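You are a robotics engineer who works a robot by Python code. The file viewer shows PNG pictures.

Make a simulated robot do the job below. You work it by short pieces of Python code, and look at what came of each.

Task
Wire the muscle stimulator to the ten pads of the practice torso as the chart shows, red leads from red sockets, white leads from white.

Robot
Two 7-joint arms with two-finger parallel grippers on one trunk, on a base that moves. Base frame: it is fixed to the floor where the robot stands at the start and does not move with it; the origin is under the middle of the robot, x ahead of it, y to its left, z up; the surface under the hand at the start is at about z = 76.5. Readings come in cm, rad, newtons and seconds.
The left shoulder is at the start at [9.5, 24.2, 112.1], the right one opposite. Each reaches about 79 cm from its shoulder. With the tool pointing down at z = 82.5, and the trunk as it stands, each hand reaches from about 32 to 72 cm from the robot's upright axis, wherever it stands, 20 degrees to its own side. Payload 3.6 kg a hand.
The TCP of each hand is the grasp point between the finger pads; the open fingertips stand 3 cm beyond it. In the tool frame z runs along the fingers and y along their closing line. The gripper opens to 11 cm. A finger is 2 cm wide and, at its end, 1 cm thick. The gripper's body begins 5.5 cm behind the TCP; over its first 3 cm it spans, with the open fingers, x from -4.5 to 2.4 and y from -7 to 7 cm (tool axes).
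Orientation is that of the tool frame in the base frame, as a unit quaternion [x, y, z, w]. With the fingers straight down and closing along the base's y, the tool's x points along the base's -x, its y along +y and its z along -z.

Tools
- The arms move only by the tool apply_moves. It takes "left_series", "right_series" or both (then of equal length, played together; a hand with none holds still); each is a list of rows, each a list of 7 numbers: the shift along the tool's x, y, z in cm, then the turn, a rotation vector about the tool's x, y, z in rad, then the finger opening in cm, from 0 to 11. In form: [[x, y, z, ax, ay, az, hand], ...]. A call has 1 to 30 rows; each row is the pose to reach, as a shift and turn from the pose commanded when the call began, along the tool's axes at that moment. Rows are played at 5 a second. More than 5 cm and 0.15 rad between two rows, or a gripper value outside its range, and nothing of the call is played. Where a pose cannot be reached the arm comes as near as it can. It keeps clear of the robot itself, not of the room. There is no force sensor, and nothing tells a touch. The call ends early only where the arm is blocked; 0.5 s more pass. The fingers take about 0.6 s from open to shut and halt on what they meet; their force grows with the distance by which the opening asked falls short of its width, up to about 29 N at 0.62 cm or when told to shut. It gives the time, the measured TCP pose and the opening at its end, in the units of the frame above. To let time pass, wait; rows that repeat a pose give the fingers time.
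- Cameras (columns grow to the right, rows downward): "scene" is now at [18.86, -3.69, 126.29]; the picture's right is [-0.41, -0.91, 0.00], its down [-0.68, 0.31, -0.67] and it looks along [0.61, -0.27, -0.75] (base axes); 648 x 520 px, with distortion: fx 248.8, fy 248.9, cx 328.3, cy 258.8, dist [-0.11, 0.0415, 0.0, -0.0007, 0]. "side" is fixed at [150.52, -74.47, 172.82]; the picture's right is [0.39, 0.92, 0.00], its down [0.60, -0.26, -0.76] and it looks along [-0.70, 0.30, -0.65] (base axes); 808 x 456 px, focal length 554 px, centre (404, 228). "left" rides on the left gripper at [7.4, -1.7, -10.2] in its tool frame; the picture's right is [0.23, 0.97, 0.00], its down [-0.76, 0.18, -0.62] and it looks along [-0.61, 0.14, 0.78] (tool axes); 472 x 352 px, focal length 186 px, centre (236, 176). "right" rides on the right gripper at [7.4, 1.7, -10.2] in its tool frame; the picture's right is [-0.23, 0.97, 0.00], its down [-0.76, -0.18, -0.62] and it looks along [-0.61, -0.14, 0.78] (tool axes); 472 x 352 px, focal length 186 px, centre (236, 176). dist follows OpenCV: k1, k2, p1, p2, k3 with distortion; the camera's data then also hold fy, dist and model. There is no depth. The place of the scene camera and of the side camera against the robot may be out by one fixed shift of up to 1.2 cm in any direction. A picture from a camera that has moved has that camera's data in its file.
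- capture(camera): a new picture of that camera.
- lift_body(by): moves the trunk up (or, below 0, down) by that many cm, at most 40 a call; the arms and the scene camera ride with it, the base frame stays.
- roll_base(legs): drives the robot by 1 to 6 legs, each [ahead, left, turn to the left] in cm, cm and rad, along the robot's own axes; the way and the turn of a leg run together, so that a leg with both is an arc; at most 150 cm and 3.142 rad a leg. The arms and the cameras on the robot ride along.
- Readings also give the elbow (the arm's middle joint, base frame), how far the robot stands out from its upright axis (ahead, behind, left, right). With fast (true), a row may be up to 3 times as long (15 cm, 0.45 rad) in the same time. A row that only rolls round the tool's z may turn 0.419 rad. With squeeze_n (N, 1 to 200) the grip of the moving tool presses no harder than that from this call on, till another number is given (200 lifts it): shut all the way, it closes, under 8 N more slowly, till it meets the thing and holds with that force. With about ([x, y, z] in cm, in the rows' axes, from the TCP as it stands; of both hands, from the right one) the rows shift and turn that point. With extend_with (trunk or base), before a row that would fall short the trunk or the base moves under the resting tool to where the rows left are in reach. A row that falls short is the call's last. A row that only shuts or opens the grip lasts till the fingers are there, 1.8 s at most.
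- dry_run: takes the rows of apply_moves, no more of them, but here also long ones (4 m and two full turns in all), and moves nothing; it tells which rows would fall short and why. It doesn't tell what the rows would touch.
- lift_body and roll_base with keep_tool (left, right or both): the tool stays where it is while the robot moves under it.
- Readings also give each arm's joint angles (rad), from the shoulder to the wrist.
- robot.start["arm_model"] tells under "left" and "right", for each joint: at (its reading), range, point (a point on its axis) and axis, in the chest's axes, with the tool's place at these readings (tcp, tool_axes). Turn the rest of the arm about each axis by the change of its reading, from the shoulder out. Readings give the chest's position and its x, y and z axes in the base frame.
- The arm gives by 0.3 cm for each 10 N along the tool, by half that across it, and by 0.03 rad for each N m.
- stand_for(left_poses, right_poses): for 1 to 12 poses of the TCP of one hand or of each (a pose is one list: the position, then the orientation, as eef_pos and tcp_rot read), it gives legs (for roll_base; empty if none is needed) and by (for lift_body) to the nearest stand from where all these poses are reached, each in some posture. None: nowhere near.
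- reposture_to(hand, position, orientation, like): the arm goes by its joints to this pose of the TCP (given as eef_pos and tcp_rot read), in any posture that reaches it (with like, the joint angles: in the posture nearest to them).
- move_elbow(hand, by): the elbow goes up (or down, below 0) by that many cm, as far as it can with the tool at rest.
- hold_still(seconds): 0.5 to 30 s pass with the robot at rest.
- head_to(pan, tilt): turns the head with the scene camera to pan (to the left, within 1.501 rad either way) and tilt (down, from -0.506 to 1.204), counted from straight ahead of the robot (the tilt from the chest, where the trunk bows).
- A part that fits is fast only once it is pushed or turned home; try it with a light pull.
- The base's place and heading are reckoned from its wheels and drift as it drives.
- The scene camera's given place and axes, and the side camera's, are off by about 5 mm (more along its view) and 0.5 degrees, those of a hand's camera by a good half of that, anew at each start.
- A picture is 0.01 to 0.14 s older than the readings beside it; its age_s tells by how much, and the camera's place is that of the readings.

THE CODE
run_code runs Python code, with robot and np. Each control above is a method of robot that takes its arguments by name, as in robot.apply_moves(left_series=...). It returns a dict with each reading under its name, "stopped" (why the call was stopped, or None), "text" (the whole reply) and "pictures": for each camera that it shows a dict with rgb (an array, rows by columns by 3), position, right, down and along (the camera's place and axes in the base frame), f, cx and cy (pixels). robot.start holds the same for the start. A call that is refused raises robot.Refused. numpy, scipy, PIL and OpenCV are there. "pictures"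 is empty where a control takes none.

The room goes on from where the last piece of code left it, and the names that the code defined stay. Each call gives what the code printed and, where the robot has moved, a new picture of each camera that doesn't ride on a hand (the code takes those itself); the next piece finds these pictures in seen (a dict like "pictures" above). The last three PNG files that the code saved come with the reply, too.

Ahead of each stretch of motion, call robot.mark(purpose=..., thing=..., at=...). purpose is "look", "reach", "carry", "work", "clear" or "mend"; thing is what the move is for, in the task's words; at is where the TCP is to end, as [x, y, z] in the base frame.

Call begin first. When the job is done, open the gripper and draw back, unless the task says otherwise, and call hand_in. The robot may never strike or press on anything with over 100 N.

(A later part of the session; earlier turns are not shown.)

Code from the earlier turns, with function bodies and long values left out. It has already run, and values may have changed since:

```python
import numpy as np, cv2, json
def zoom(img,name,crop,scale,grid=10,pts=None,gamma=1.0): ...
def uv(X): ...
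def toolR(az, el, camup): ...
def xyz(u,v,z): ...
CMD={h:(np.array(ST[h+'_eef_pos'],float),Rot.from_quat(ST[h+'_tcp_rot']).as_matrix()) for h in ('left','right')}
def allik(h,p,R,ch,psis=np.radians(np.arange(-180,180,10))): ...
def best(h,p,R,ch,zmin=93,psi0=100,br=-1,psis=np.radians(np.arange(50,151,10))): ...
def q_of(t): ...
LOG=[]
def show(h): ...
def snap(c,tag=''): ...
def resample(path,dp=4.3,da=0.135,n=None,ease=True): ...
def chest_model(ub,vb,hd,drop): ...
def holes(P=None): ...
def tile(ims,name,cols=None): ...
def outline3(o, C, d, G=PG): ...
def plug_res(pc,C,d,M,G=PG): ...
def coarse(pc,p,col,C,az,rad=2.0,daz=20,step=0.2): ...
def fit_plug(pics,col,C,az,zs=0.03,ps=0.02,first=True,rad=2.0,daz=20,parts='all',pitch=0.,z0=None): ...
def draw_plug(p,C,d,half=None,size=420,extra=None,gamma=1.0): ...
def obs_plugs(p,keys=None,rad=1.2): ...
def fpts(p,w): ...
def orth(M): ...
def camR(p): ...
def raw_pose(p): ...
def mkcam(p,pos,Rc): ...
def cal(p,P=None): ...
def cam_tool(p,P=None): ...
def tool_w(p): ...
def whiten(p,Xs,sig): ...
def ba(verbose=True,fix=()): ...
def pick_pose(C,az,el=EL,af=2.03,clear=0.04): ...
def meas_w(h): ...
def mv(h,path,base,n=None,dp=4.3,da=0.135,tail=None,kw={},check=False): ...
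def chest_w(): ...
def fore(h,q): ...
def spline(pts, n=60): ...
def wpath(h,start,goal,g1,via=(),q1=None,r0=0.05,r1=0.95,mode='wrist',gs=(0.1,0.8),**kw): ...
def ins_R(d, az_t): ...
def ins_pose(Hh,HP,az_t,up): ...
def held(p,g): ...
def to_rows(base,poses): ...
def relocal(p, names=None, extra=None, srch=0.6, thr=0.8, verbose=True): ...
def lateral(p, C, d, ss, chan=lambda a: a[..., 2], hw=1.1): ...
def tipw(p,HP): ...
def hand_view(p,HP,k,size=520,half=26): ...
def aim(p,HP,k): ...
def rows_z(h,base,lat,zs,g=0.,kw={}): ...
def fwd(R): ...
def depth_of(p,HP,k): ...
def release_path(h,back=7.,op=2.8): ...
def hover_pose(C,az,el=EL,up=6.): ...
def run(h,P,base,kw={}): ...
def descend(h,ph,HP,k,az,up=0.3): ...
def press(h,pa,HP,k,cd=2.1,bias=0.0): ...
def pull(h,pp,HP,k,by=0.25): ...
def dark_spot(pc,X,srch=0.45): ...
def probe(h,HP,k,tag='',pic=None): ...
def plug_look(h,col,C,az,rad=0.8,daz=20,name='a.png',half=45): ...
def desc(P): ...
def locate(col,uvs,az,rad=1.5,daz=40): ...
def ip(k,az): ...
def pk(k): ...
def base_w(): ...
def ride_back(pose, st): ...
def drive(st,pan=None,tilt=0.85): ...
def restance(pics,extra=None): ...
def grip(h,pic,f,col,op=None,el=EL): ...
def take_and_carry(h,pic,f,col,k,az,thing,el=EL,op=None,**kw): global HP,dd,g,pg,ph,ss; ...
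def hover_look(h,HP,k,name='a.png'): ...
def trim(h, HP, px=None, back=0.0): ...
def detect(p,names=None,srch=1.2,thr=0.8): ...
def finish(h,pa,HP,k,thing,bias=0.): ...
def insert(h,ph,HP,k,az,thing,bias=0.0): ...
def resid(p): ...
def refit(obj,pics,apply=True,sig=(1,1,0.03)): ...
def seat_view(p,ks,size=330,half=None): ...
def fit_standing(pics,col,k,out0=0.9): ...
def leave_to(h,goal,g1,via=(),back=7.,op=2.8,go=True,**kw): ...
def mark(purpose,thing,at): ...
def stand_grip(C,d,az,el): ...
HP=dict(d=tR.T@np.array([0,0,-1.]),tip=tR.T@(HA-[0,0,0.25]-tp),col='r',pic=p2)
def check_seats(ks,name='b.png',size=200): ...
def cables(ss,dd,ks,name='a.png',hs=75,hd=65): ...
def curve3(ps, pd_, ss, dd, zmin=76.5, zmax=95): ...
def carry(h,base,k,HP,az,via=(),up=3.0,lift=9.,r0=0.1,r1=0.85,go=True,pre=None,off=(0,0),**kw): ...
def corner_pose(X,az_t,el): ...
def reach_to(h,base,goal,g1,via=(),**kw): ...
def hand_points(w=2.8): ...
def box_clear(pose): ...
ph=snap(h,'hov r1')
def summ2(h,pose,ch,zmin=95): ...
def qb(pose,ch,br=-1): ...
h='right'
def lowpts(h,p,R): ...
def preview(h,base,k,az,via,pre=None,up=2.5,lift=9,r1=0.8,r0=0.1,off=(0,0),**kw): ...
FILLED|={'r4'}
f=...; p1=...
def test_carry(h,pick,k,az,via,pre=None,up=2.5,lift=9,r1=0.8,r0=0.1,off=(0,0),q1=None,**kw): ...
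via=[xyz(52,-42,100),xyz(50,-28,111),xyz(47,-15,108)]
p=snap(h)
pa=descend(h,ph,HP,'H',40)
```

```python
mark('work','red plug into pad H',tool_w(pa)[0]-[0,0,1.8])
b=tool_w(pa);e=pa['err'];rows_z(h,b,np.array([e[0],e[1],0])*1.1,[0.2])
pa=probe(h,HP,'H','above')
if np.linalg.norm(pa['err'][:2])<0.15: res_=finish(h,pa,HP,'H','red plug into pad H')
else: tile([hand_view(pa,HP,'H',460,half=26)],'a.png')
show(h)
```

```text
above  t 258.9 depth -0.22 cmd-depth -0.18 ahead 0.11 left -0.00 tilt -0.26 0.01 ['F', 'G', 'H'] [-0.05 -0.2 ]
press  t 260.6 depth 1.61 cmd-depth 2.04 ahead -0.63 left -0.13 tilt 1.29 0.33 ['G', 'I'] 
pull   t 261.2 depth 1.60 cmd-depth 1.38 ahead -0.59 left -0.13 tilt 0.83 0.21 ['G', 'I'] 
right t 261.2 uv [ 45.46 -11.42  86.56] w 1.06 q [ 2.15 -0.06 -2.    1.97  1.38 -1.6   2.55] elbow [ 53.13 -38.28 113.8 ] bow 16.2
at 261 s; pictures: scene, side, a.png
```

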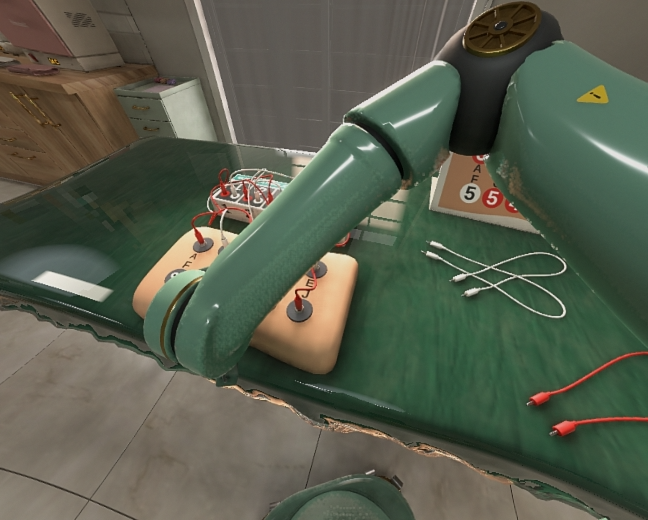

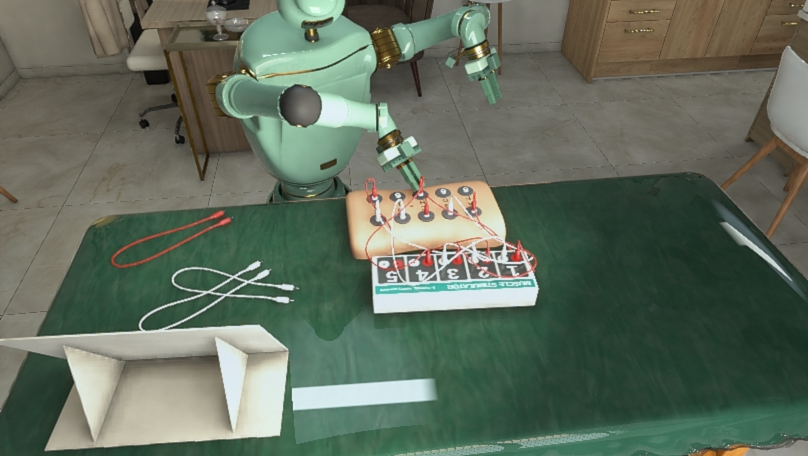

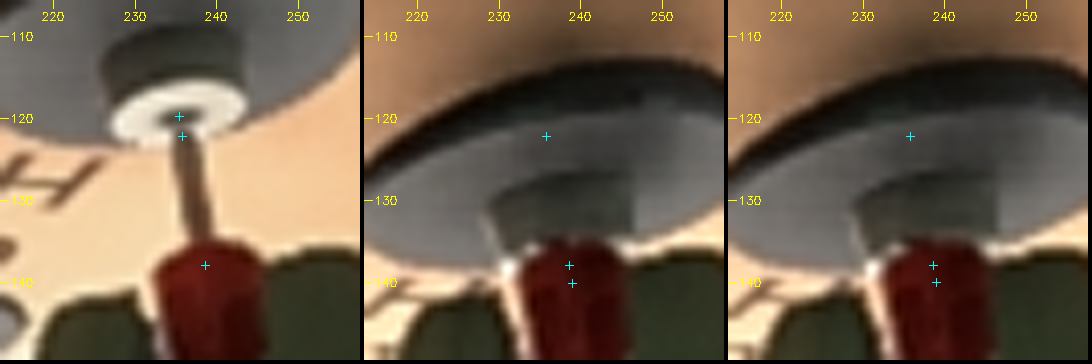

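```python
FILLED|={'H'}
ss=snap('scene');dd=snap('side')
hs=[p for p in LOG if p['cam']=='right']
print([(p['id'],p['tag']) for p in hs])
tile([zoom(p1['rgb'],None,(0,100,200,352),2.6,20),zoom(ss['rgb'],None,(445,255,535,300),10,10)],'a.png')
tile([zoom(dd['rgb'],None,(195,258,275,305),10,10)],'b.png')
ch=chest_w();PS=np.radians(np.arange(60,161,10))
for uvp in [(64,-54),(62,-51),(67,-51)]:
  for el in(42,50):
    out=[]
    for az in range(140,290,15):
        p,R=pick_pose(xyz(*uvp,77.1),az-15.8,el)
        o=[q_of(best(h,p,R,ch,psis=PS,br=b)) for b in(-1,1)]
        out.append('%d:%.2f/%.2f'%(az,*o))
    print(uvp,el,' '.join(out))
```

```text
[(3, 'start'), (6, 'st1'), (10, 'st1b'), (14, 'st2'), (179, 'hover'), (180, 'grip'), (181, 'hov r4'), (184, 'above'), (185, 'press'), (186, 'pull'), (190, ''), (191, 'hover'), (192, 'grip'), (193, 'hov H'), (196, ''), (197, 'above'), (198, 'above'), (199, 'press'), (200, 'pull')]
(64, -54) 42 140:0.24/0.46 155:0.18/0.18 170:0.11/0.03 185:0.02/0.17 200:-1.00/0.29 215:-1.00/0.37 230:0.07/0.34 245:0.21/0.33 260:0.30/0.28 275:0.36/0.26
(64, -54) 50 140:0.23/0.60 155:0.13/0.33 170:0.05/0.06 185:0.04/0.16 200:0.06/0.26 215:0.13/0.37 230:0.22/0.42 245:0.33/0.50 260:0.46/0.45 275:0.45/0.32
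(62, -51) 42 140:0.15/0.60 155:0.13/0.33 170:0.05/0.06 185:-1.00/0.03 200:-1.00/0.21 215:-1.00/0.32 230:0.04/0.39 245:0.17/0.36 260:0.30/0.36 275:0.36/0.28
(62, -51) 50 140:0.29/0.60 155:0.17/0.48 170:0.11/0.22 185:0.07/-1.00 200:0.07/0.11 215:0.12/0.22 230:0.19/0.39 245:0.29/0.43 260:0.41/0.49 275:0.47/0.38
(67, -51) 42 140:0.19/0.44 155:0.13/0.12 170:0.10/0.13 185:0.03/0.28 200:-1.00/0.41 215:-1.00/0.40 230:-1.00/0.39 245:0.16/0.36 260:0.33/0.34 275:0.35/0.31
(67, -51) 50 140:0.25/0.59 155:0.13/0.29 170:0.04/0.01 185:-1.00/0.14 200:0.01/0.27 215:0.05/0.39 230:0.17/0.51 245:0.29/0.52 260:0.43/0.44 275:0.50/0.33
at 261 s; pictures: a.png, b.png
```

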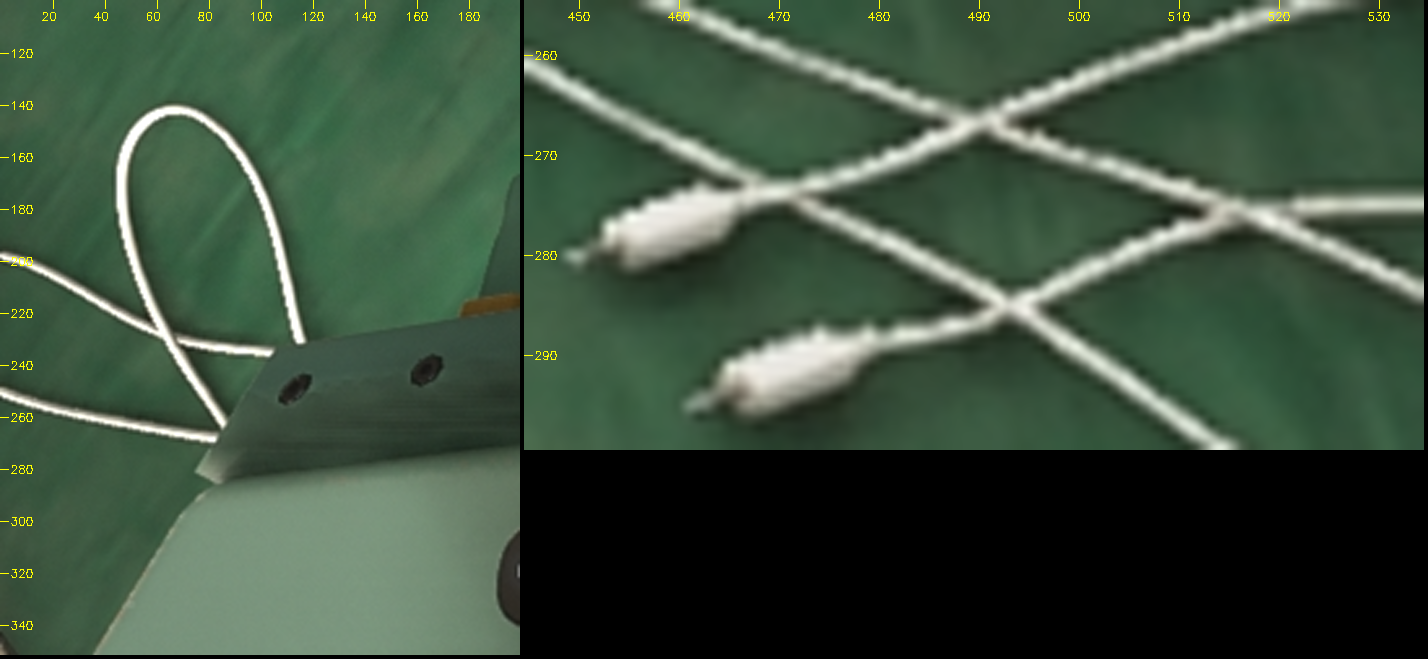

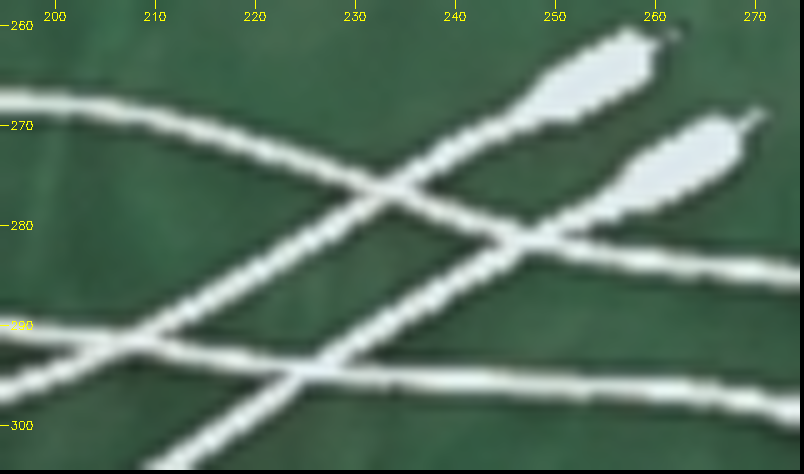

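```python
def boost(a): return (np.clip((a.astype(float)-120)/135,0,1)**1.5*255).astype(np.uint8)
tile([zoom(LOG[191]['rgb'],None,(48,213,80,245),14,10),zoom(boost(LOG[191]['rgb']),None,(48,213,80,245),14,10),zoom(LOG[192]['rgb'],None,(0,60,240,300),1.87,40)],'a.png')
tile([zoom(LOG[179]['rgb'],None,(300,100,472,300),2.5,20),zoom(boost(ss['rgb']),None,(460,258,528,294),12,10)],'b.png')
```

```text
at 261 s; pictures: a.png, b.png
```

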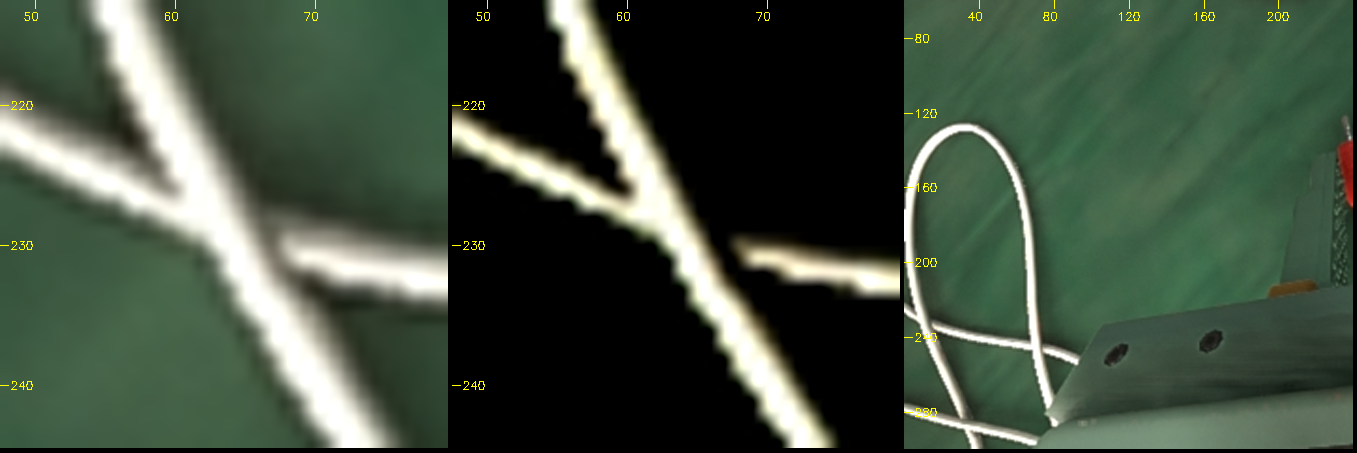

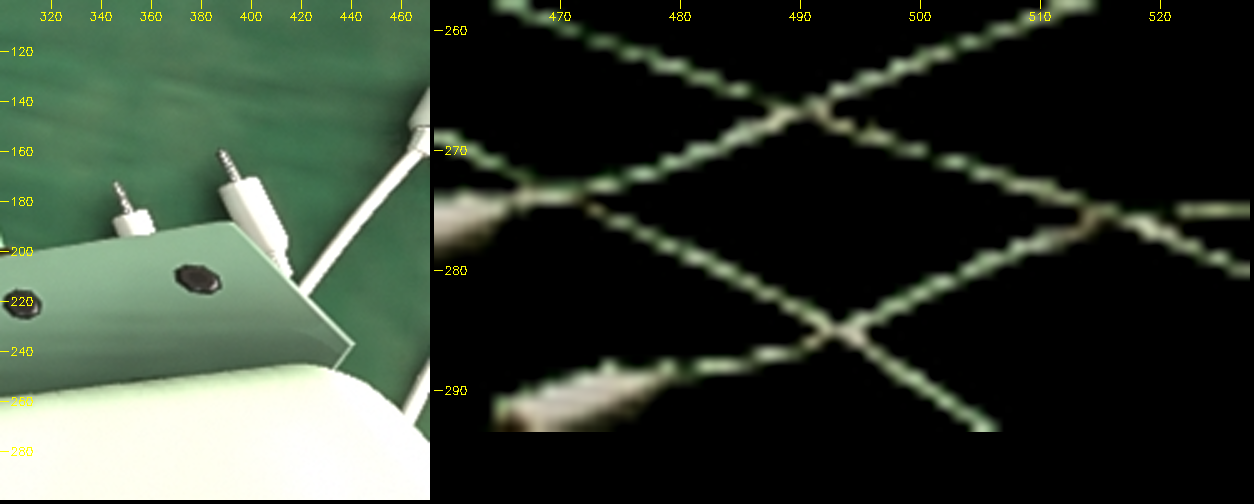

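```python
a=LOG[192]['rgb']
tile([zoom(a,None,(56,230,88,262),13,10),zoom(a,None,(20,272,52,304),13,10),zoom(a,None,(0,214,32,246),13,10)],'a.png')
tile([zoom(LOG[180]['rgb'],None,(300,60,472,300),2.5,20),zoom(LOG[192]['rgb'],None,(0,200,120,352),4,20)],'b.png')
```

```text
at 261 s; pictures: a.png, b.png
```

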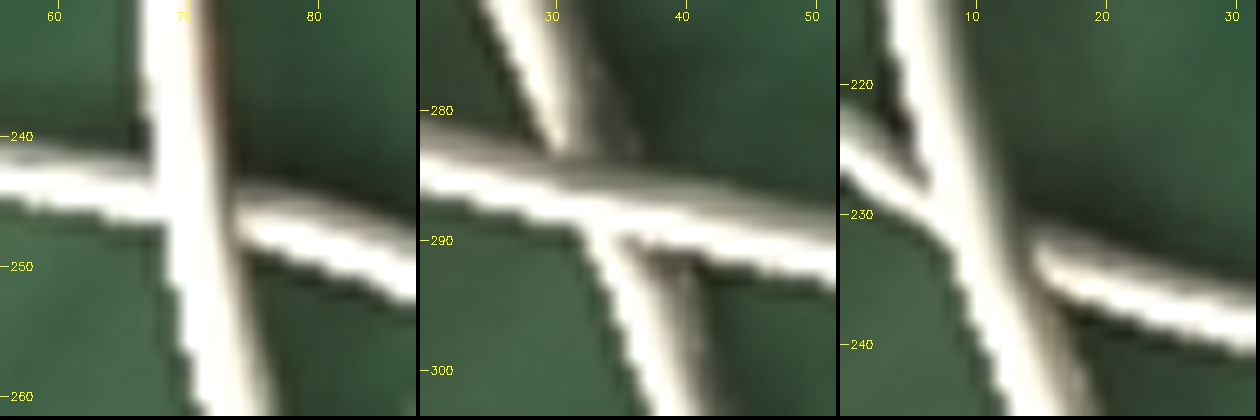

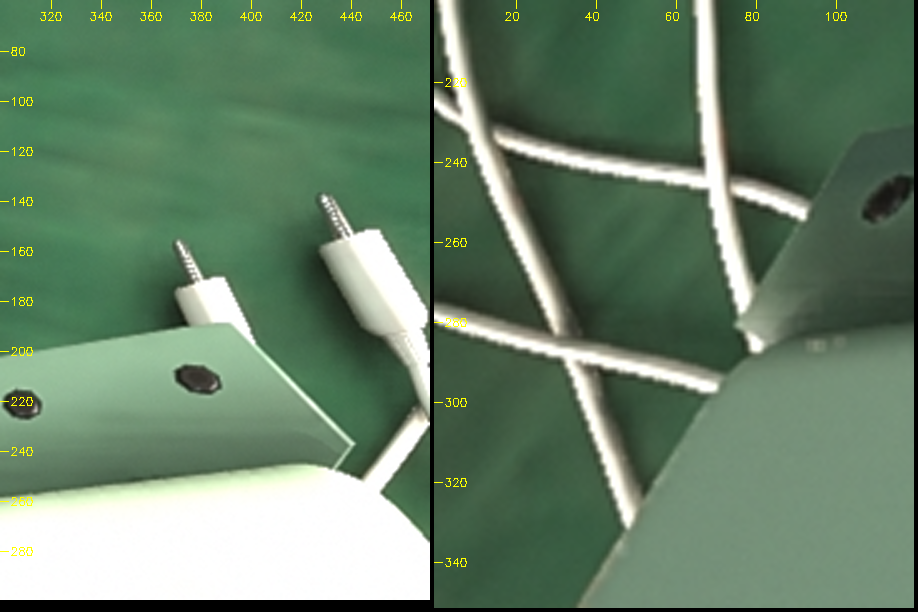

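```python
fb=locate('w',(282,299),77-15.8)
f2=fit_plug([ss],'w',fb['C'],fb['az'],rad=1.5,daz=20,zs=0.001,ps=0.001);print('scene',uv(f2['C']),f2['az'],f2['rms'])
C=fb['C'];az=fb['az']
mark('reach','white lead for channel 4',pick_pose(C,az)[0])
r=leave_to(h,hover_pose(C,az,up=5),2.8,via=[xyz(49,-27,99),xyz(65,-42,95)],op=2.8,back=8)
if r:
    p1,f=plug_look(h,'w',C,az,0.8)
    ss=snap('scene');relocal(ss,verbose=False);dd=snap('side');cables(ss,dd,['r4','w4','r5','w5'],'b.png',hs=55,hd=60)
    check_seats(['H','r4','J','D'],'c.png')
```

```text
side plug [ 76.37 -46.61  77.1 ] 61.3 [(35, 0.31)]
scene [ 76.4  -46.25  77.1 ] 63.574568208944974 [(34, 0.46)]
goal psi 100 margin 0.47 [ 1.73  1.43 -1.71  1.7   2.39 -0.77  2.4 ] elbow [ 51. -80. 105.]
right t 267.3 uv [ 75.31 -48.23  84.37] w 2.86 q [ 1.96  1.43 -1.97  1.71  2.43 -0.72  2.35] elbow [ 51.16 -80.21 105.47] bow 16.1
plug [ 76.4  -46.53  77.1 ] 58.5 [(35, 0.37)]
torso (array([-0.06, -0.04]), np.float64(-0.32), 3, 0.21) stim (array([-0.18, -0.02]), np.float64(0.92), 3, 0.42)
at 267 s; pictures: scene, side, a.png, b.png, c.png
```

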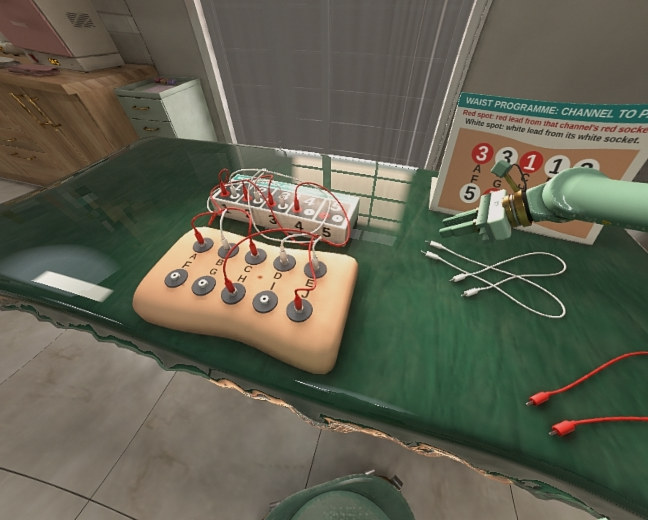

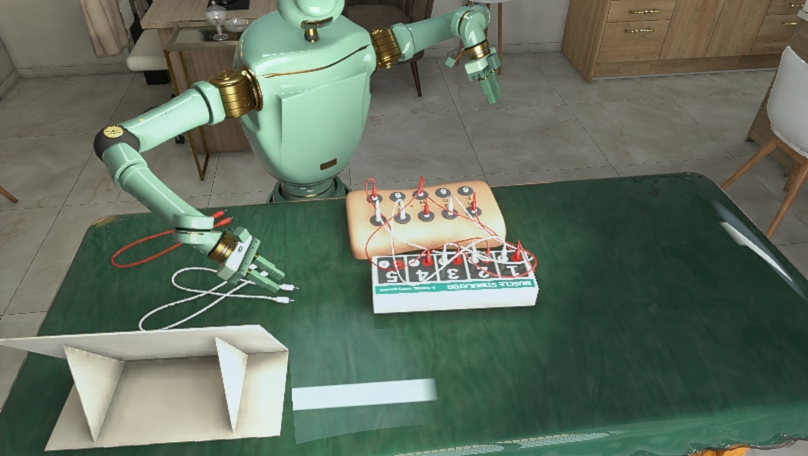

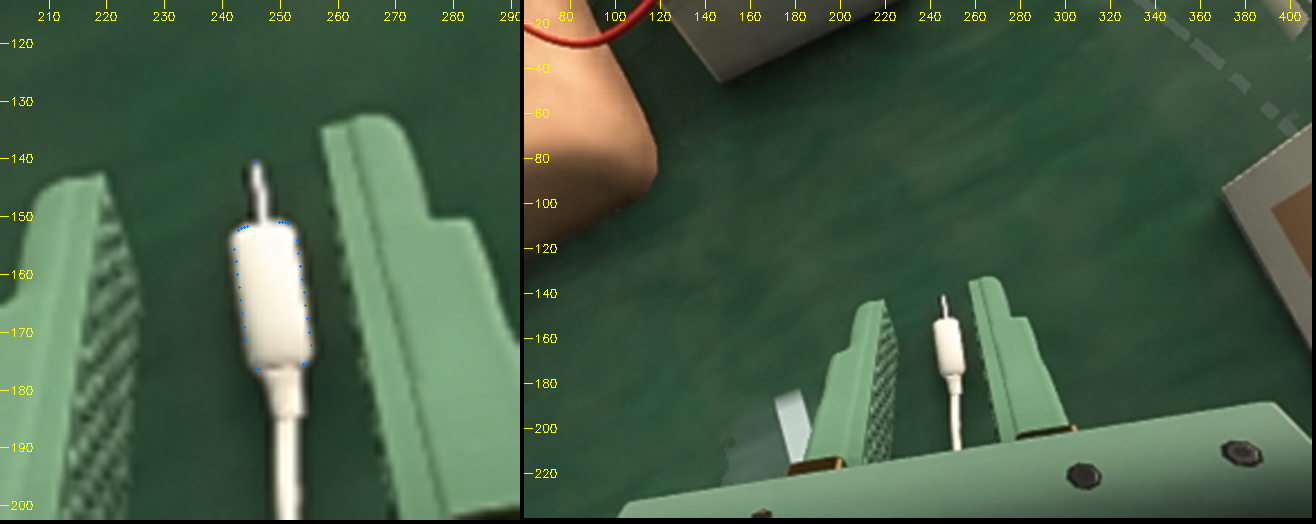

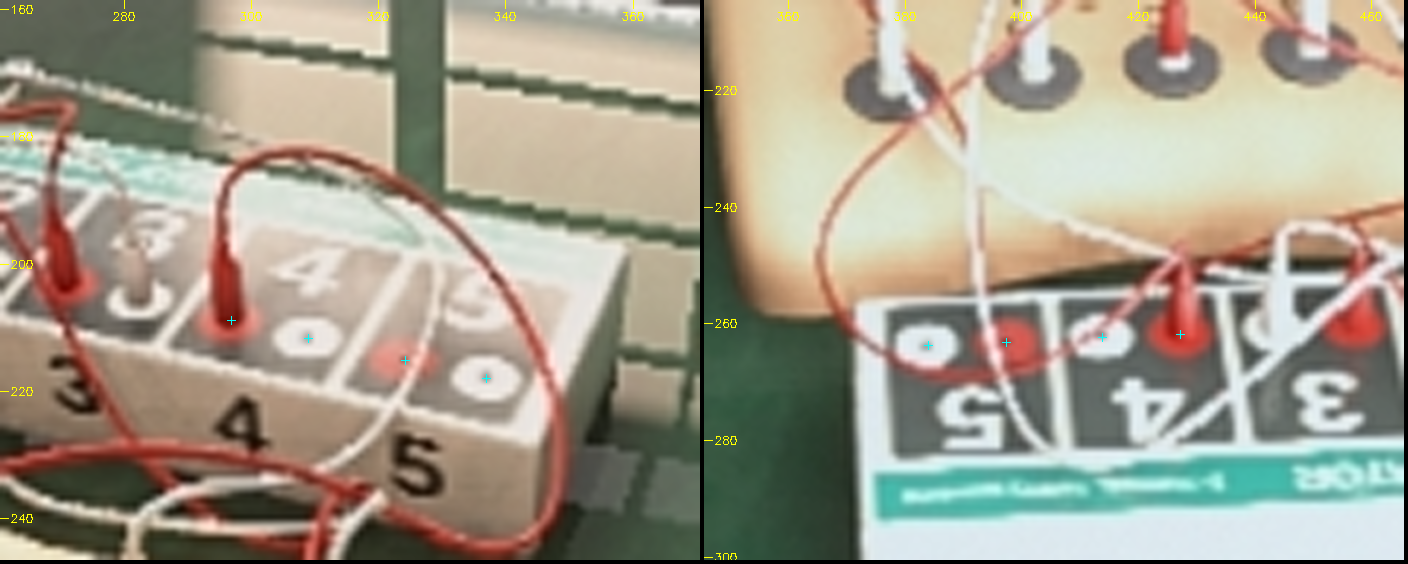

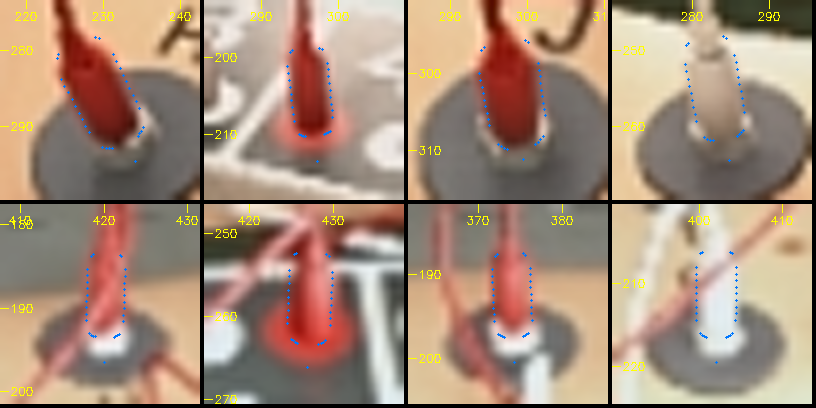

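```python
ps=[(297,186),(303,182.5),(312,182.5),(322,186),(331,193),(339,203),(345,214),(348,226),(347.5,238),(343,244),(335,244),(325,240),(315,235),(303,231),(285,229.5)]
pd_=[(427,247),(423,252),(418,257),(412,262),(405,266),(397,269),(389,269),(380,267),(372,262),(367,255),(366,248),(368,240),(373,233),(381,226),(390,219),(400,211),(408,204),(415,196)]
curve3(ps,pd_,ss,dd)
print('D');curve3([(300,181),(315,186),(325,194),(329,202),(328.5,210),(326,217),(321,225),(314,231),(302,234),(290,236)],[(455,257),(445,265),(435,274),(425,281),(415,285),(409,285),(404,281),(399,274),(395,266),(392.5,256),(392,245),(391,234),(390,224),(391,214),(393,206),(396,200),(400,198)],ss,dd)
```

```text
(297, 186) [[74.6, -12.8, 88.0], [66.2, -16.4, 93.8]]
(303, 182.5) [[75.9, -13.7, 88.3], [67.3, -17.3, 93.9]]
(312, 182.5) [[77.4, -15.4, 87.7], [68.3, -18.6, 93.6]]
(322, 186) [[78.2, -17.5, 86.7], [69.1, -20.3, 92.7]]
(331, 193) [[78.0, -19.9, 85.3], [69.3, -22.1, 91.3]]
(339, 203) [[76.5, -22.1, 84.0], [69.0, -23.8, 89.4]]
(345, 214) [[74.1, -24.2, 82.9], [68.8, -25.3, 87.2]]
(348, 226) [[70.9, -25.7, 82.3], [68.3, -26.2, 84.6]]
(347.5, 238) [[68.3, -26.3, 81.2]]
(343, 244) [[68.1, -25.4, 79.2], [65.2, -26.0, 82.2]]
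(335, 244) [[69.2, -23.3, 77.6], [63.6, -24.7, 83.3]]
(325, 240) [[70.0, -20.6, 77.4], [62.8, -22.8, 84.7]]
(315, 235) [[70.3, -18.1, 78.1], [62.3, -20.9, 86.0]]
(303, 231) [[69.8, -15.3, 79.2], [61.6, -18.8, 87.2]]
(285, 229.5) [[67.4, -11.8, 80.8], [59.9, -16.0, 88.3]]
D
(300, 181) [[80.3, -11.1, 85.8]]
(315, 186) [[81.6, -14.6, 84.1], [66.8, -19.7, 93.9]]
(325, 194) [[80.9, -17.4, 82.7], [70.2, -20.6, 90.2]]
(329, 202) [[77.9, -19.4, 82.7], [73.2, -20.7, 86.2]]
(328.5, 210) [[74.9, -20.1, 82.6], [74.0, -20.3, 83.3]]
(326, 217) [[74.3, -19.6, 80.9], [71.5, -20.5, 83.2]]
(321, 225) [[74.4, -18.3, 77.9], [68.5, -20.2, 83.2]]
(314, 231) [[64.3, -20.1, 85.1]]
(302, 234) [[60.2, -19.2, 87.7]]
(290, 236) [[57.8, -17.9, 89.1]]
at 267 s; pictures: none, as the robot has not moved
```

```python
via=[xyz(76.3,-42,84),xyz(73.5,-33,92)]
test_carry(h,pick_pose(f['C'],f['az'],42),'w4',65,via,pre=[(-1.5,-4,3.2)],lift=1.5,r0=0.15,r1=0.85)
```

```text
goal psi 100 margin 0.77 [ 1.94  0.63 -1.79  1.58  1.48 -0.8   0.75] elbow [ 61. -58. 108.]
26 rows
[ 76. -47.  81.] tip [ 77. -43.  79.] body low [ 67. -52.  82.] z [ 0.2   0.72 -0.67] x [0.18 0.64 0.74]
[ 76. -42.  84.] tip [ 77. -38.  81.] body low [ 69. -49.  83.] z [ 0.18  0.69 -0.7 ] x [-0.12  0.72  0.68]
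[ 76. -40.  86.] tip [ 76. -35.  83.] body low [ 71. -48.  85.] z [ 0.17  0.66 -0.73] x [-0.49  0.7   0.52]
[ 75. -37.  88.] tip [ 74. -33.  85.] body low [ 73. -47.  87.] z [ 0.17  0.64 -0.75] x [-0.78  0.55  0.29]
[ 74. -34.  91.] tip [ 73. -31.  87.] body low [ 75. -44.  90.] z [ 0.18  0.62 -0.77] x [-0.95  0.31  0.02]
[ 73. -31.  92.] tip [ 73. -28.  88.] body low [ 71. -40.  92.] z [ 0.21  0.61 -0.77] x [-0.97  0.01 -0.25]
[ 72. -28.  92.] tip [ 72. -25.  88.] body low [ 73. -37.  92.] z [ 0.24  0.6  -0.76] x [-0.83 -0.28 -0.48]
[ 72. -25.  92.] tip [ 72. -22.  88.] body low [ 74. -33.  94.] z [ 0.27  0.62 -0.74] x [-0.55 -0.53 -0.64]
[ 72. -19.  90.] tip [ 73. -17.  86.] body low [ 66. -29.  92.] z [ 0.3   0.63 -0.72] x [-0.3  -0.65 -0.7 ]
[ 72. -18.  89.] tip [ 73. -16.  85.] body low [ 66. -27.  90.] z [ 0.3   0.63 -0.72] x [-0.3  -0.65 -0.7 ]
every row is in reach
at 267 s; pictures: scene, side
```

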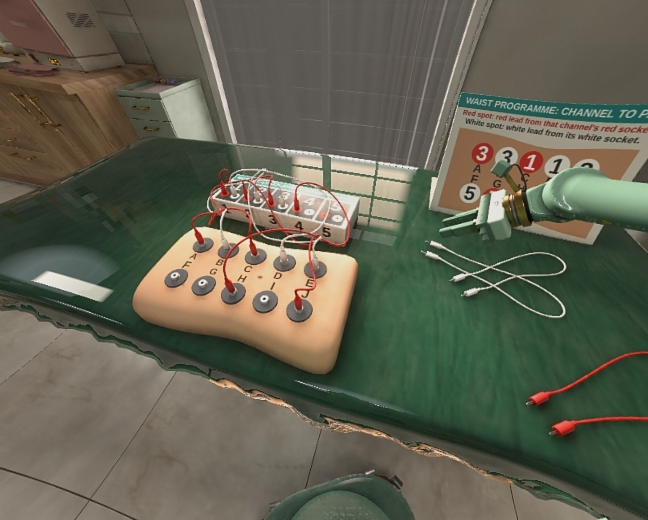

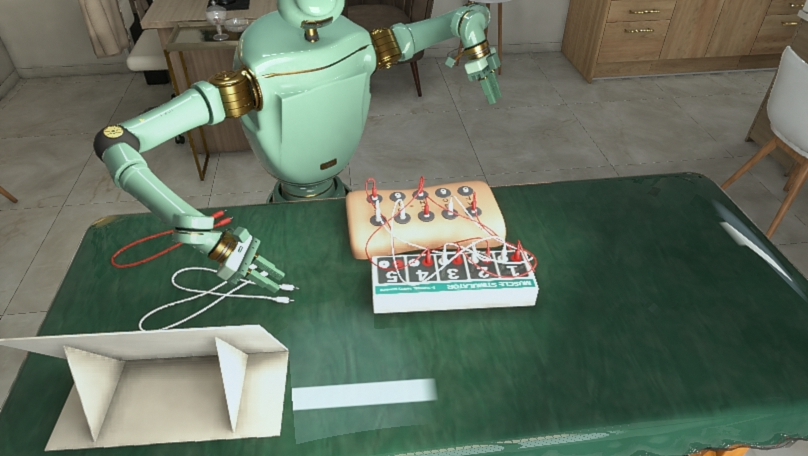

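```python
ok=take_and_carry(h,p1,f,'w','w4',65,'white lead to white socket 4',el=42,via=via,pre=[(-1.5,-4,3.2)],lift=1.5,r0=0.15,r1=0.85,up=2.5)
```

```text
w 1.06 tool-cmd [ 0.01 -0.08 -0.05] C [-0.24 -0.02  2.9 ] d [0.665, 0.023, 0.747] tip [1.55 0.04 4.91] [(26, 0.6)] moved [-0.01 -0.09 -0.  ]
goal psi 100 margin 0.78 [ 1.95  0.6  -1.79  1.54  1.56 -0.86  0.71] elbow [ 61. -57. 108.]
right t 274.6 uv [ 72.02 -16.97  89.31] w 1.06 q [ 1.96  0.59 -1.81  1.53  1.57 -0.84  0.71] elbow [ 60.5  -56.22 108.23] bow 16.0
relocal right 3 fix [-0.075, 0.039, -0.136, 0.0, 0.001, 0.0] rms 0.36
hole-tip: ahead -0.23 left 0.02 down 2.20 axis tilt deg [-0.2 -0.1]
side offs [0.15 0.23 0.   0.08 0.14] widths [0.9  0.81 1.08 1.04 0.98]
at 275 s; pictures: scene, side, a.png
```

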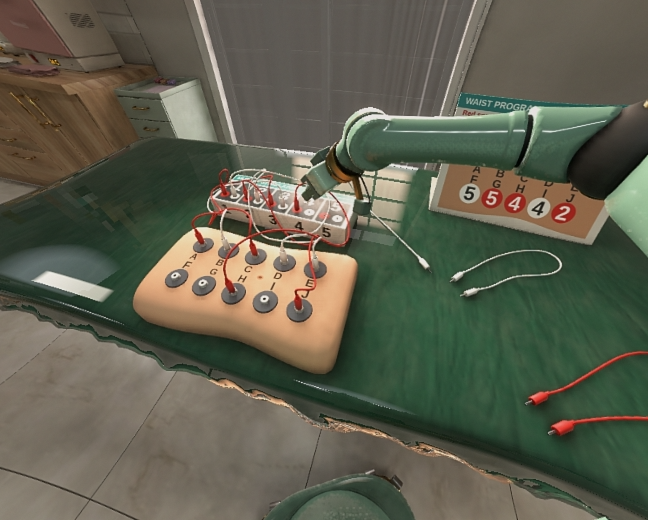

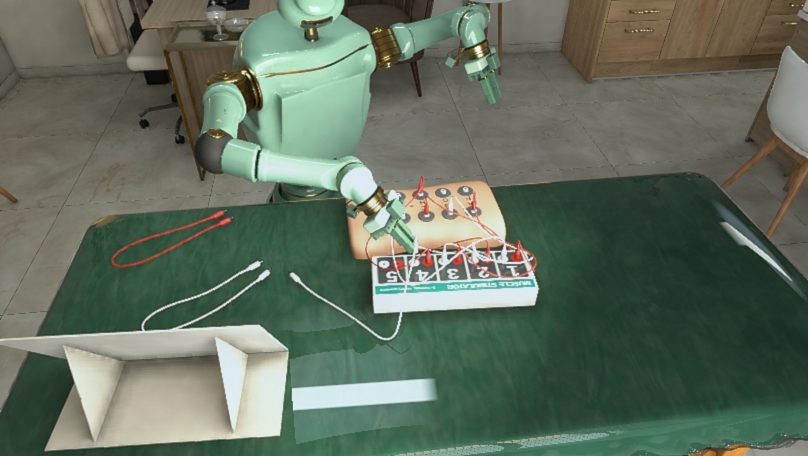

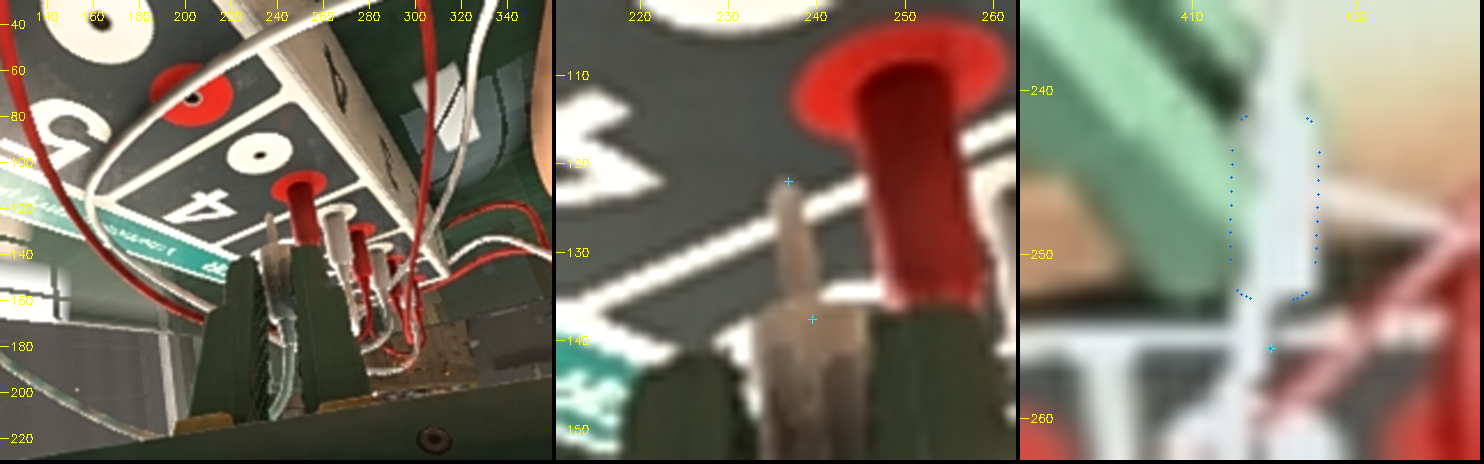

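```python
trim(h,HP,(236.6,122.2))
res_=insert(h,ph,HP,'w4',65,'white plug into white socket 4');show(h)
```

```text
trim [-0.02 -0.02 -0.01]
above  t 275.7 depth -0.34 cmd-depth -0.29 ahead 0.16 left -0.03 tilt -0.22 0.01 ['w4', 'r5', 'w5'] [0.08 0.18]
press  t 277.3 depth 1.42 cmd-depth 2.08 ahead -0.02 left -0.04 tilt 0.43 -0.03 ['w5'] 
pull   t 278.0 depth 1.43 cmd-depth 1.20 ahead -0.03 left -0.04 tilt -0.38 0.12 ['w5'] 
right t 278.0 uv [ 71.94 -17.23  85.64] w 1.06 q [ 1.89  0.59 -1.81  1.52  1.47 -0.79  0.73] elbow [ 60.95 -56.16 106.12] bow 16.1
at 278 s; pictures: scene, side, a.png
```

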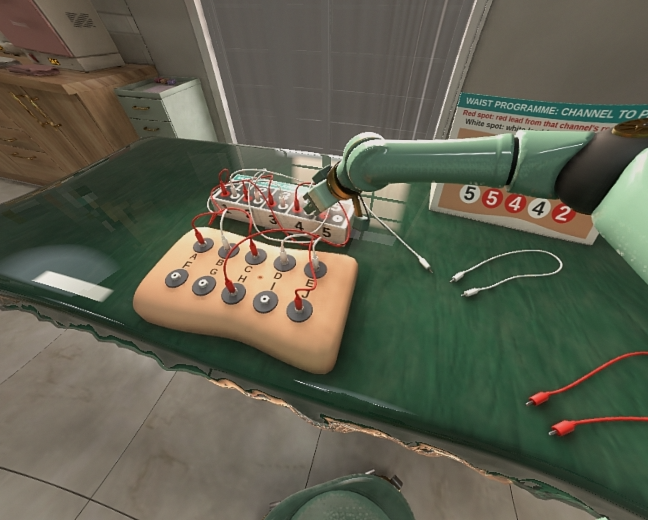

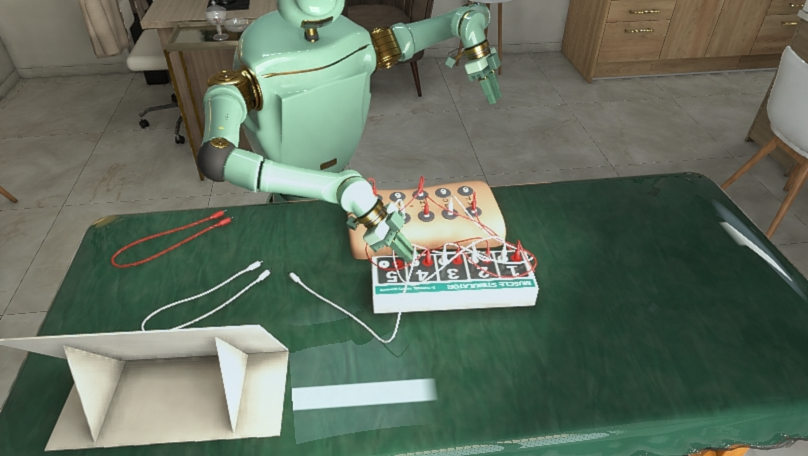

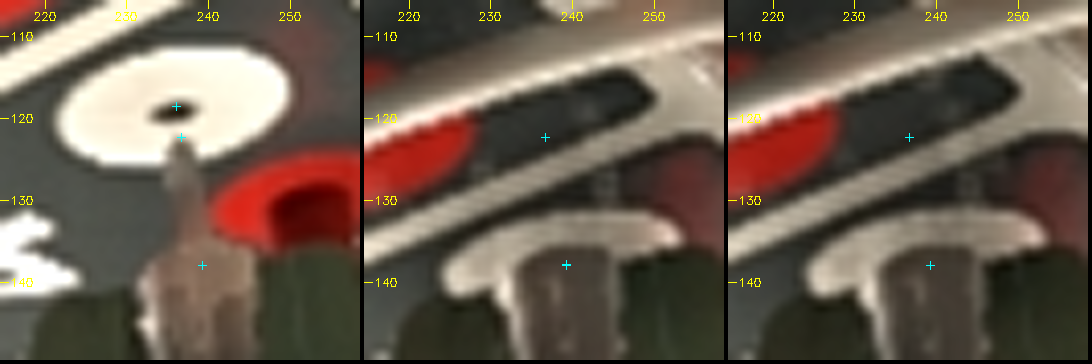

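```python
FILLED|={'w4'}
fb=locate('w',(295,277),225-15.8)
ss=snap('scene');f2=fit_plug([ss],'w',fb['C'],fb['az'],rad=1.5,daz=25,zs=0.001,ps=0.001);print('scene',uv(f2['C']),f2['az'],f2['rms'])
dd=snap('side')
tile([draw_plug(dd,fb['C'],fb['d'],half=25,size=450),draw_plug(ss,f2['C'],f2['d'],half=25,size=450)],'a.png')
C=(fb['C']+f2['C'])/2;az=(fb['az']+f2['az'])/2;print(uv(C),az)
ch=chest_w()
for el in(42,48,55):
    goal=pick_pose(C,az,el)
    for t in allik(h,*goal,ch,np.radians(np.arange(50,171,15))):
        if t[3][2]>88 and t[1]>0.03 and t[2][2]<0.6: print(el,t[0],round(t[1],2),t[2],uv(t[3]).round(0))
for az_ in(15,25,35,45):
    t=best(h,*ip('I',az_),ch);print('I',az_,t[0],round(t[1],2),t[2],uv(t[3]).round(0))
```

```text
side plug [ 69.4  -44.08  77.1 ] 198.2 [(33, 0.26)]
scene [ 69.57 -43.63  77.1 ] 201.91946352272967 [(34, 0.35)]
[ 69.48 -43.85  77.1 ] 200.0672726992232
42 125 0.17 [ 1.77  0.34 -2.19  0.56 -2.14  2.69  2.05] [ 60. -49. 102.]
42 140 0.11 [ 1.82  0.29 -2.46  0.56 -1.79  2.55  2.12] [ 60. -48. 103.]
48 95 0.04 [ 1.66  0.51 -1.64  0.81 -2.68  2.83  2.12] [ 61. -54. 100.]
48 110 0.32 [ 1.77  0.49 -1.94  0.81 -2.21  2.54  2.33] [ 61. -54. 103.]
48 125 0.34 [ 1.87  0.44 -2.22  0.81 -1.85  2.36  2.42] [ 61. -52. 105.]
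48 140 0.07 [ 1.94  0.37 -2.49  0.81 -1.54  2.22  2.44] [ 60. -51. 106.]
55 95 0.13 [ 1.69  0.62 -1.65  1.02  2.74 -2.52  1.33] [ 61. -58. 101.]
55 95 0.35 [ 1.69  0.62 -1.65  1.02 -2.4   2.52  2.48] [ 61. -58. 101.]
55 110 0.08 [ 1.83  0.59 -1.96  1.02  2.78 -2.28  1.12] [ 61. -57. 104.]
55 110 0.39 [ 1.83  0.59 -1.96  1.02 -2.01  2.28  2.62] [ 61. -57. 104.]
55 125 0.31 [ 1.96  0.53 -2.26  1.02 -1.68  2.09  2.67] [ 61. -55. 107.]
55 140 0.03 [ 2.05  0.44 -2.53  1.02 -1.38  1.94  2.66] [ 61. -53. 109.]
I 15 150 0.08 [ 2.55 -0.32 -2.21  1.98  1.79 -1.34  2.9 ] [ 44. -35. 123.]
I 25 100 0.1 [ 1.91  0.05 -1.79  2.08  1.67 -2.18  2.9 ] [ 56. -41. 107.]
I 35 100 0.33 [ 1.92  0.13 -1.8   2.16  1.5  -2.02  2.68] [ 57. -43. 107.]
I 45 100 0.29 [ 1.92  0.22 -1.82  2.22  1.35 -1.85  2.44] [ 59. -45. 107.]
at 278 s; pictures: a.png
```

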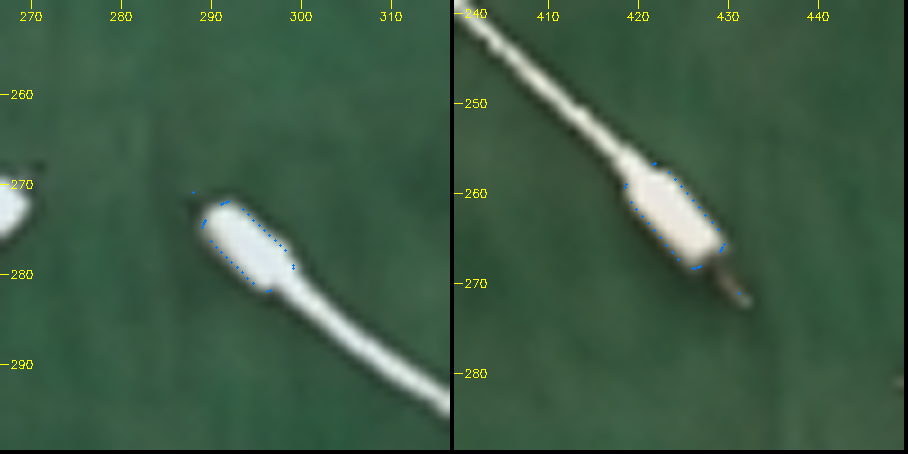

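```python
PS=np.radians(np.arange(60,161,10))
for k,azs in[('I',(15,30,45)),('G',(20,35,50,65)),('F',(20,35,50,65)),('r5',(35,50,65,80)),('w5',(35,50,65,80))]:
    for a_ in azs:
        t=best(h,*ip(k,a_),ch,psis=PS,br=1);t2=best(h,*ip(k,a_),ch,psis=PS,br=-1)
        print(k,a_,'+1:',None if t is None else (t[0],round(t[1],2),t[2]),'| -1:',round(q_of(t2),2))
import time;t0=time.time();res=[]
for ub in(7,11,15):
    for vb in(-42,-34,-26,-18,-10):
        for hd in(0,15,30,45):
            c_=chest_model(ub,vb,hd,6)
            a=q_of(best(h,*pick_pose(C,az,45),c_,psis=PS))
            if a>0.05:
                b=[q_of(best(h,*ip('I',x),c_,psis=PS)) for x in(15,30,45)];res.append((ub,vb,hd,round(a,2),np.round(b,2)))
for r_ in res: print(r_)
print(time.time()-t0)
```

```text
I 15 +1: (120, np.float64(0.28), array([ 2.18, -0.11, -1.97,  1.98, -2.58,  1.91, -1.35])) | -1: 0.08
I 30 +1: (130, np.float64(0.33), array([ 2.32, -0.07, -2.09,  2.12, -2.53,  1.56, -1.27])) | -1: 0.21
I 45 +1: (140, np.float64(0.29), array([ 2.46, -0.05, -2.23,  2.22, -2.57,  1.22, -1.18])) | -1: 0.29
G 20 +1: (110, np.float64(0.09), array([ 1.99, -0.31, -1.87,  1.45, -2.67,  1.87, -1.72])) | -1: 0.12
G 35 +1: (110, np.float64(0.19), array([ 2.01, -0.19, -1.87,  1.62, -2.67,  1.67, -1.77])) | -1: 0.24
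G 50 +1: (120, np.float64(0.29), array([ 2.14, -0.11, -2.  ,  1.74, -2.53,  1.3 , -1.71])) | -1: 0.37
G 65 +1: (120, np.float64(0.37), array([ 2.15, -0.01, -2.02,  1.8 , -2.49,  1.04, -1.84])) | -1: 0.48
F 20 +1: None | -1: -1
F 35 +1: (100, np.float64(0.07), array([ 1.87, -0.33, -1.77,  1.27, -2.75,  1.68, -1.99])) | -1: 0.07
F 50 +1: (100, np.float64(0.18), array([ 1.88, -0.2 , -1.77,  1.43, -2.68,  1.46, -2.07])) | -1: 0.2
F 65 +1: (100, np.float64(0.3), array([ 1.88, -0.09, -1.77,  1.5 , -2.57,  1.22, -2.22])) | -1: 0.31
r5 35 +1: (120, np.float64(0.37), array([ 2.16,  0.47, -2.19,  1.74, -2.49,  1.01, -1.85])) | -1: 0.6
r5 50 +1: (110, np.float64(0.46), array([ 2.04,  0.63, -2.03,  1.73, -2.4 ,  0.86, -2.24])) | -1: 0.6
r5 65 +1: (110, np.float64(0.31), array([ 2.04,  0.68, -2.04,  1.66, -2.04,  0.64, -2.69])) | -1: 0.6
r5 80 +1: (60, np.float64(0.42), array([ 1.29,  0.63, -0.9 ,  1.53, -2.28,  1.32,  2.59])) | -1: 0.6
w5 35 +1: (120, np.float64(0.33), array([ 2.19,  0.56, -2.22,  1.84, -2.54,  1.01, -1.82])) | -1: 0.6
w5 50 +1: (110, np.float64(0.43), array([ 2.07,  0.72, -2.06,  1.83, -2.43,  0.86, -2.23])) | -1: 0.6
w5 65 +1: (110, np.float64(0.31), array([ 2.07,  0.77, -2.07,  1.75, -2.06,  0.62, -2.69])) | -1: 0.6
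w5 80 +1: (70, np.float64(0.35), array([ 1.36,  0.78, -1.06,  1.62, -2.12,  1.19,  2.66])) | -1: 0.6
(7, -26, 45, np.float64(0.14), array([-1, -1, -1]))
(7, -18, 15, np.float64(0.08), array([-1, -1, -1]))
(7, -18, 30, np.float64(0.15), array([-1, -1, -1]))
(7, -18, 45, np.float64(0.26), array([-1, -1, -1]))
(7, -10, 15, np.float64(0.12), array([-1, -1, -1]))
(7, -10, 30, np.float64(0.3), array([-1, -1, -1]))
(7, -10, 45, np.float64(0.41), array([-1, -1, -1]))
(11, -34, 45, np.float64(0.08), array([-1, -1, -1]))
(11, -26, 30, np.float64(0.07), array([-1, -1, -1]))
(11, -26, 45, np.float64(0.2), array([-1, -1, -1]))
(11, -18, 15, np.float64(0.07), array([-1, -1, -1]))
(11, -18, 30, np.float64(0.19), array([-1, -1, -1]))
(11, -18, 45, np.float64(0.3), array([-1, -1, -1]))
(11, -10, 15, np.float64(0.2), array([-1, -1, -1]))
(11, -10, 30, np.float64(0.29), array([-1, -1, -1]))
(11, -10, 45, np.float64(0.43), array([-1, -1, -1]))
(15, -34, 45, np.float64(0.14), array([-1, -1, -1]))
(15, -26, 30, np.float64(0.13), array([-1, -1, -1]))
(15, -26, 45, np.float64(0.24), array([-1, -1, -1]))
(15, -18, 15, np.float64(0.09), array([-1, -1, -1]))
(15, -18, 30, np.float64(0.19), array([-1, -1, -1]))
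(15, -18, 45, np.float64(0.34), array([-1, -1, -1]))
(15, -10, 0, np.float64(0.14), array([-1, -1, -1]))
(15, -10, 15, np.float64(0.2), array([-1, -1, -1]))
(15, -10, 30, np.float64(0.34), array([-1, -1, -1]))
(15, -10, 45, np.float64(0.46), array([-1, -1, -1]))
0.9124481678009033
at 278 s; pictures: none, as the robot has not moved
```

```python
def ip2(k,az,elp,up=-1.4):
    e=np.radians(elp);d=np.array([np.sin(e),0,np.cos(e)]);R=toolR(az-15.8,90-elp,False)
    return holes()[k]+[0,0,up]-R@(np.array([-0.3,0,3.0])+2.7*d),R
PS=np.radians(np.arange(70,151,5))
for el in(45,48,51,54,57,60):
    o=[]
    for da in(0,8,16,24,32):
        o.append('%.2f/%.2f'%tuple(q_of(best(h,*hover_pose(C,az+da,el,up),ch,psis=PS)) for up in(0,3)))
    print(el,'pick',o,'I',[round(q_of(best(h,*ip2('I',a_,el),ch,psis=PS)),2) for a_ in(25,35,45,55)])
for el in(51,54,57):
    t=best(h,*ip2('I',40,el),ch,psis=PS);print(el,t[0],t[1],t[2],uv(t[3]))
```

```text
45 pick ['-1.00/-1.00', '-1.00/-1.00', '-1.00/-1.00', '0.03/-1.00', '0.13/0.03'] I [np.float64(0.04), np.float64(0.33), np.float64(0.27), np.float64(0.23)]
48 pick ['-1.00/-1.00', '-1.00/-1.00', '0.03/-1.00', '0.11/0.01', '0.18/0.10'] I [np.float64(0.0), np.float64(0.3), np.float64(0.25), np.float64(0.21)]
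51 pick ['0.01/-1.00', '0.05/-1.00', '0.11/0.01', '0.18/0.08', '0.25/0.16'] I [-1, np.float64(0.28), np.float64(0.24), np.float64(0.19)]
54 pick ['0.10/-1.00', '0.14/0.03', '0.19/0.09', '0.24/0.15', '0.30/0.21'] I [-1, np.float64(0.25), np.float64(0.23), np.float64(0.17)]
57 pick ['0.17/0.08', '0.21/0.11', '0.25/0.16', '0.31/0.21', '0.36/0.27'] I [-1, np.float64(0.23), np.float64(0.22), np.float64(0.16)]
60 pick ['0.25/0.15', '0.27/0.19', '0.32/0.23', '0.36/0.27', '0.42/0.32'] I [np.float64(0.06), np.float64(0.21), np.float64(0.21), np.float64(0.16)]
51 100 0.2712488505465296 [ 1.88  0.14 -1.88  2.24  1.29 -2.09  2.72] [ 57.73 -43.29 105.86]
54 95 0.2612971022961754 [ 1.79  0.16 -1.85  2.25  1.25 -2.21  2.73] [ 57.78 -43.65 103.16]
57 90 0.254707008099595 [ 1.7   0.17 -1.82  2.26  1.19 -2.31  2.74] [ 57.61 -44.13 100.44]
at 278 s; pictures: none, as the robot has not moved
```

```python
def dry_to(h,goal,via=(),**kw):
    base=CMD[h];p,R=base
    path=wpath(h,(p,R,2.),goal,2.,via=[p-8*R[:,2],*via],r0=0.15,**kw)
    return robot.dry_run(**{h+'_series':to_rows(base,resample(path,n=30,ease=False))})['text'][:330]
for k,a_,el in[('I',40,42),('I',50,42),('I',35,48),('I',40,56),('I',55,56),('G',50,42),('F',55,42)]:
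    g_=ip2(k,a_,el);print(k,a_,el,dry_to(h,g_,via=[g_[0]+[0,0,8]]))
```

```text
goal psi 100 margin 0.32 [ 1.92  0.18 -1.81  2.19  1.42 -1.94  2.56] elbow [ 58. -44. 107.]
I 40 42 every row is in reach
goal psi 100 margin 0.27 [ 1.92  0.27 -1.82  2.25  1.28 -1.75  2.31] elbow [ 59. -47. 107.]
I 50 42 every row is in reach
goal psi 80 margin 0.28 [ 1.59  0.16 -1.62  2.19  1.43 -2.44  2.72] elbow [ 57. -44.  98.]
I 35 48 every row is in reach
goal psi 90 margin 0.26 [ 1.7   0.17 -1.81  2.26  1.21 -2.3   2.72] elbow [ 58. -44. 101.]
I 40 56 every row is in reach
goal psi 100 margin 0.17 [ 1.85  0.31 -1.94  2.35  0.89 -1.8   2.39] elbow [ 60. -48. 105.]
I 55 56 every row is in reach
goal psi 100 margin 0.37 [ 1.9  -0.04 -1.78  1.74  1.29 -1.57  2.07] elbow [ 55. -38. 107.]
G 50 42 every row is in reach
goal psi 100 margin 0.24 [ 1.88 -0.17 -1.77  1.46  1.27 -1.38  1.81] elbow [ 52. -35. 106.]
F 55 42 every row is in reach
at 278 s; pictures: scene, side
```

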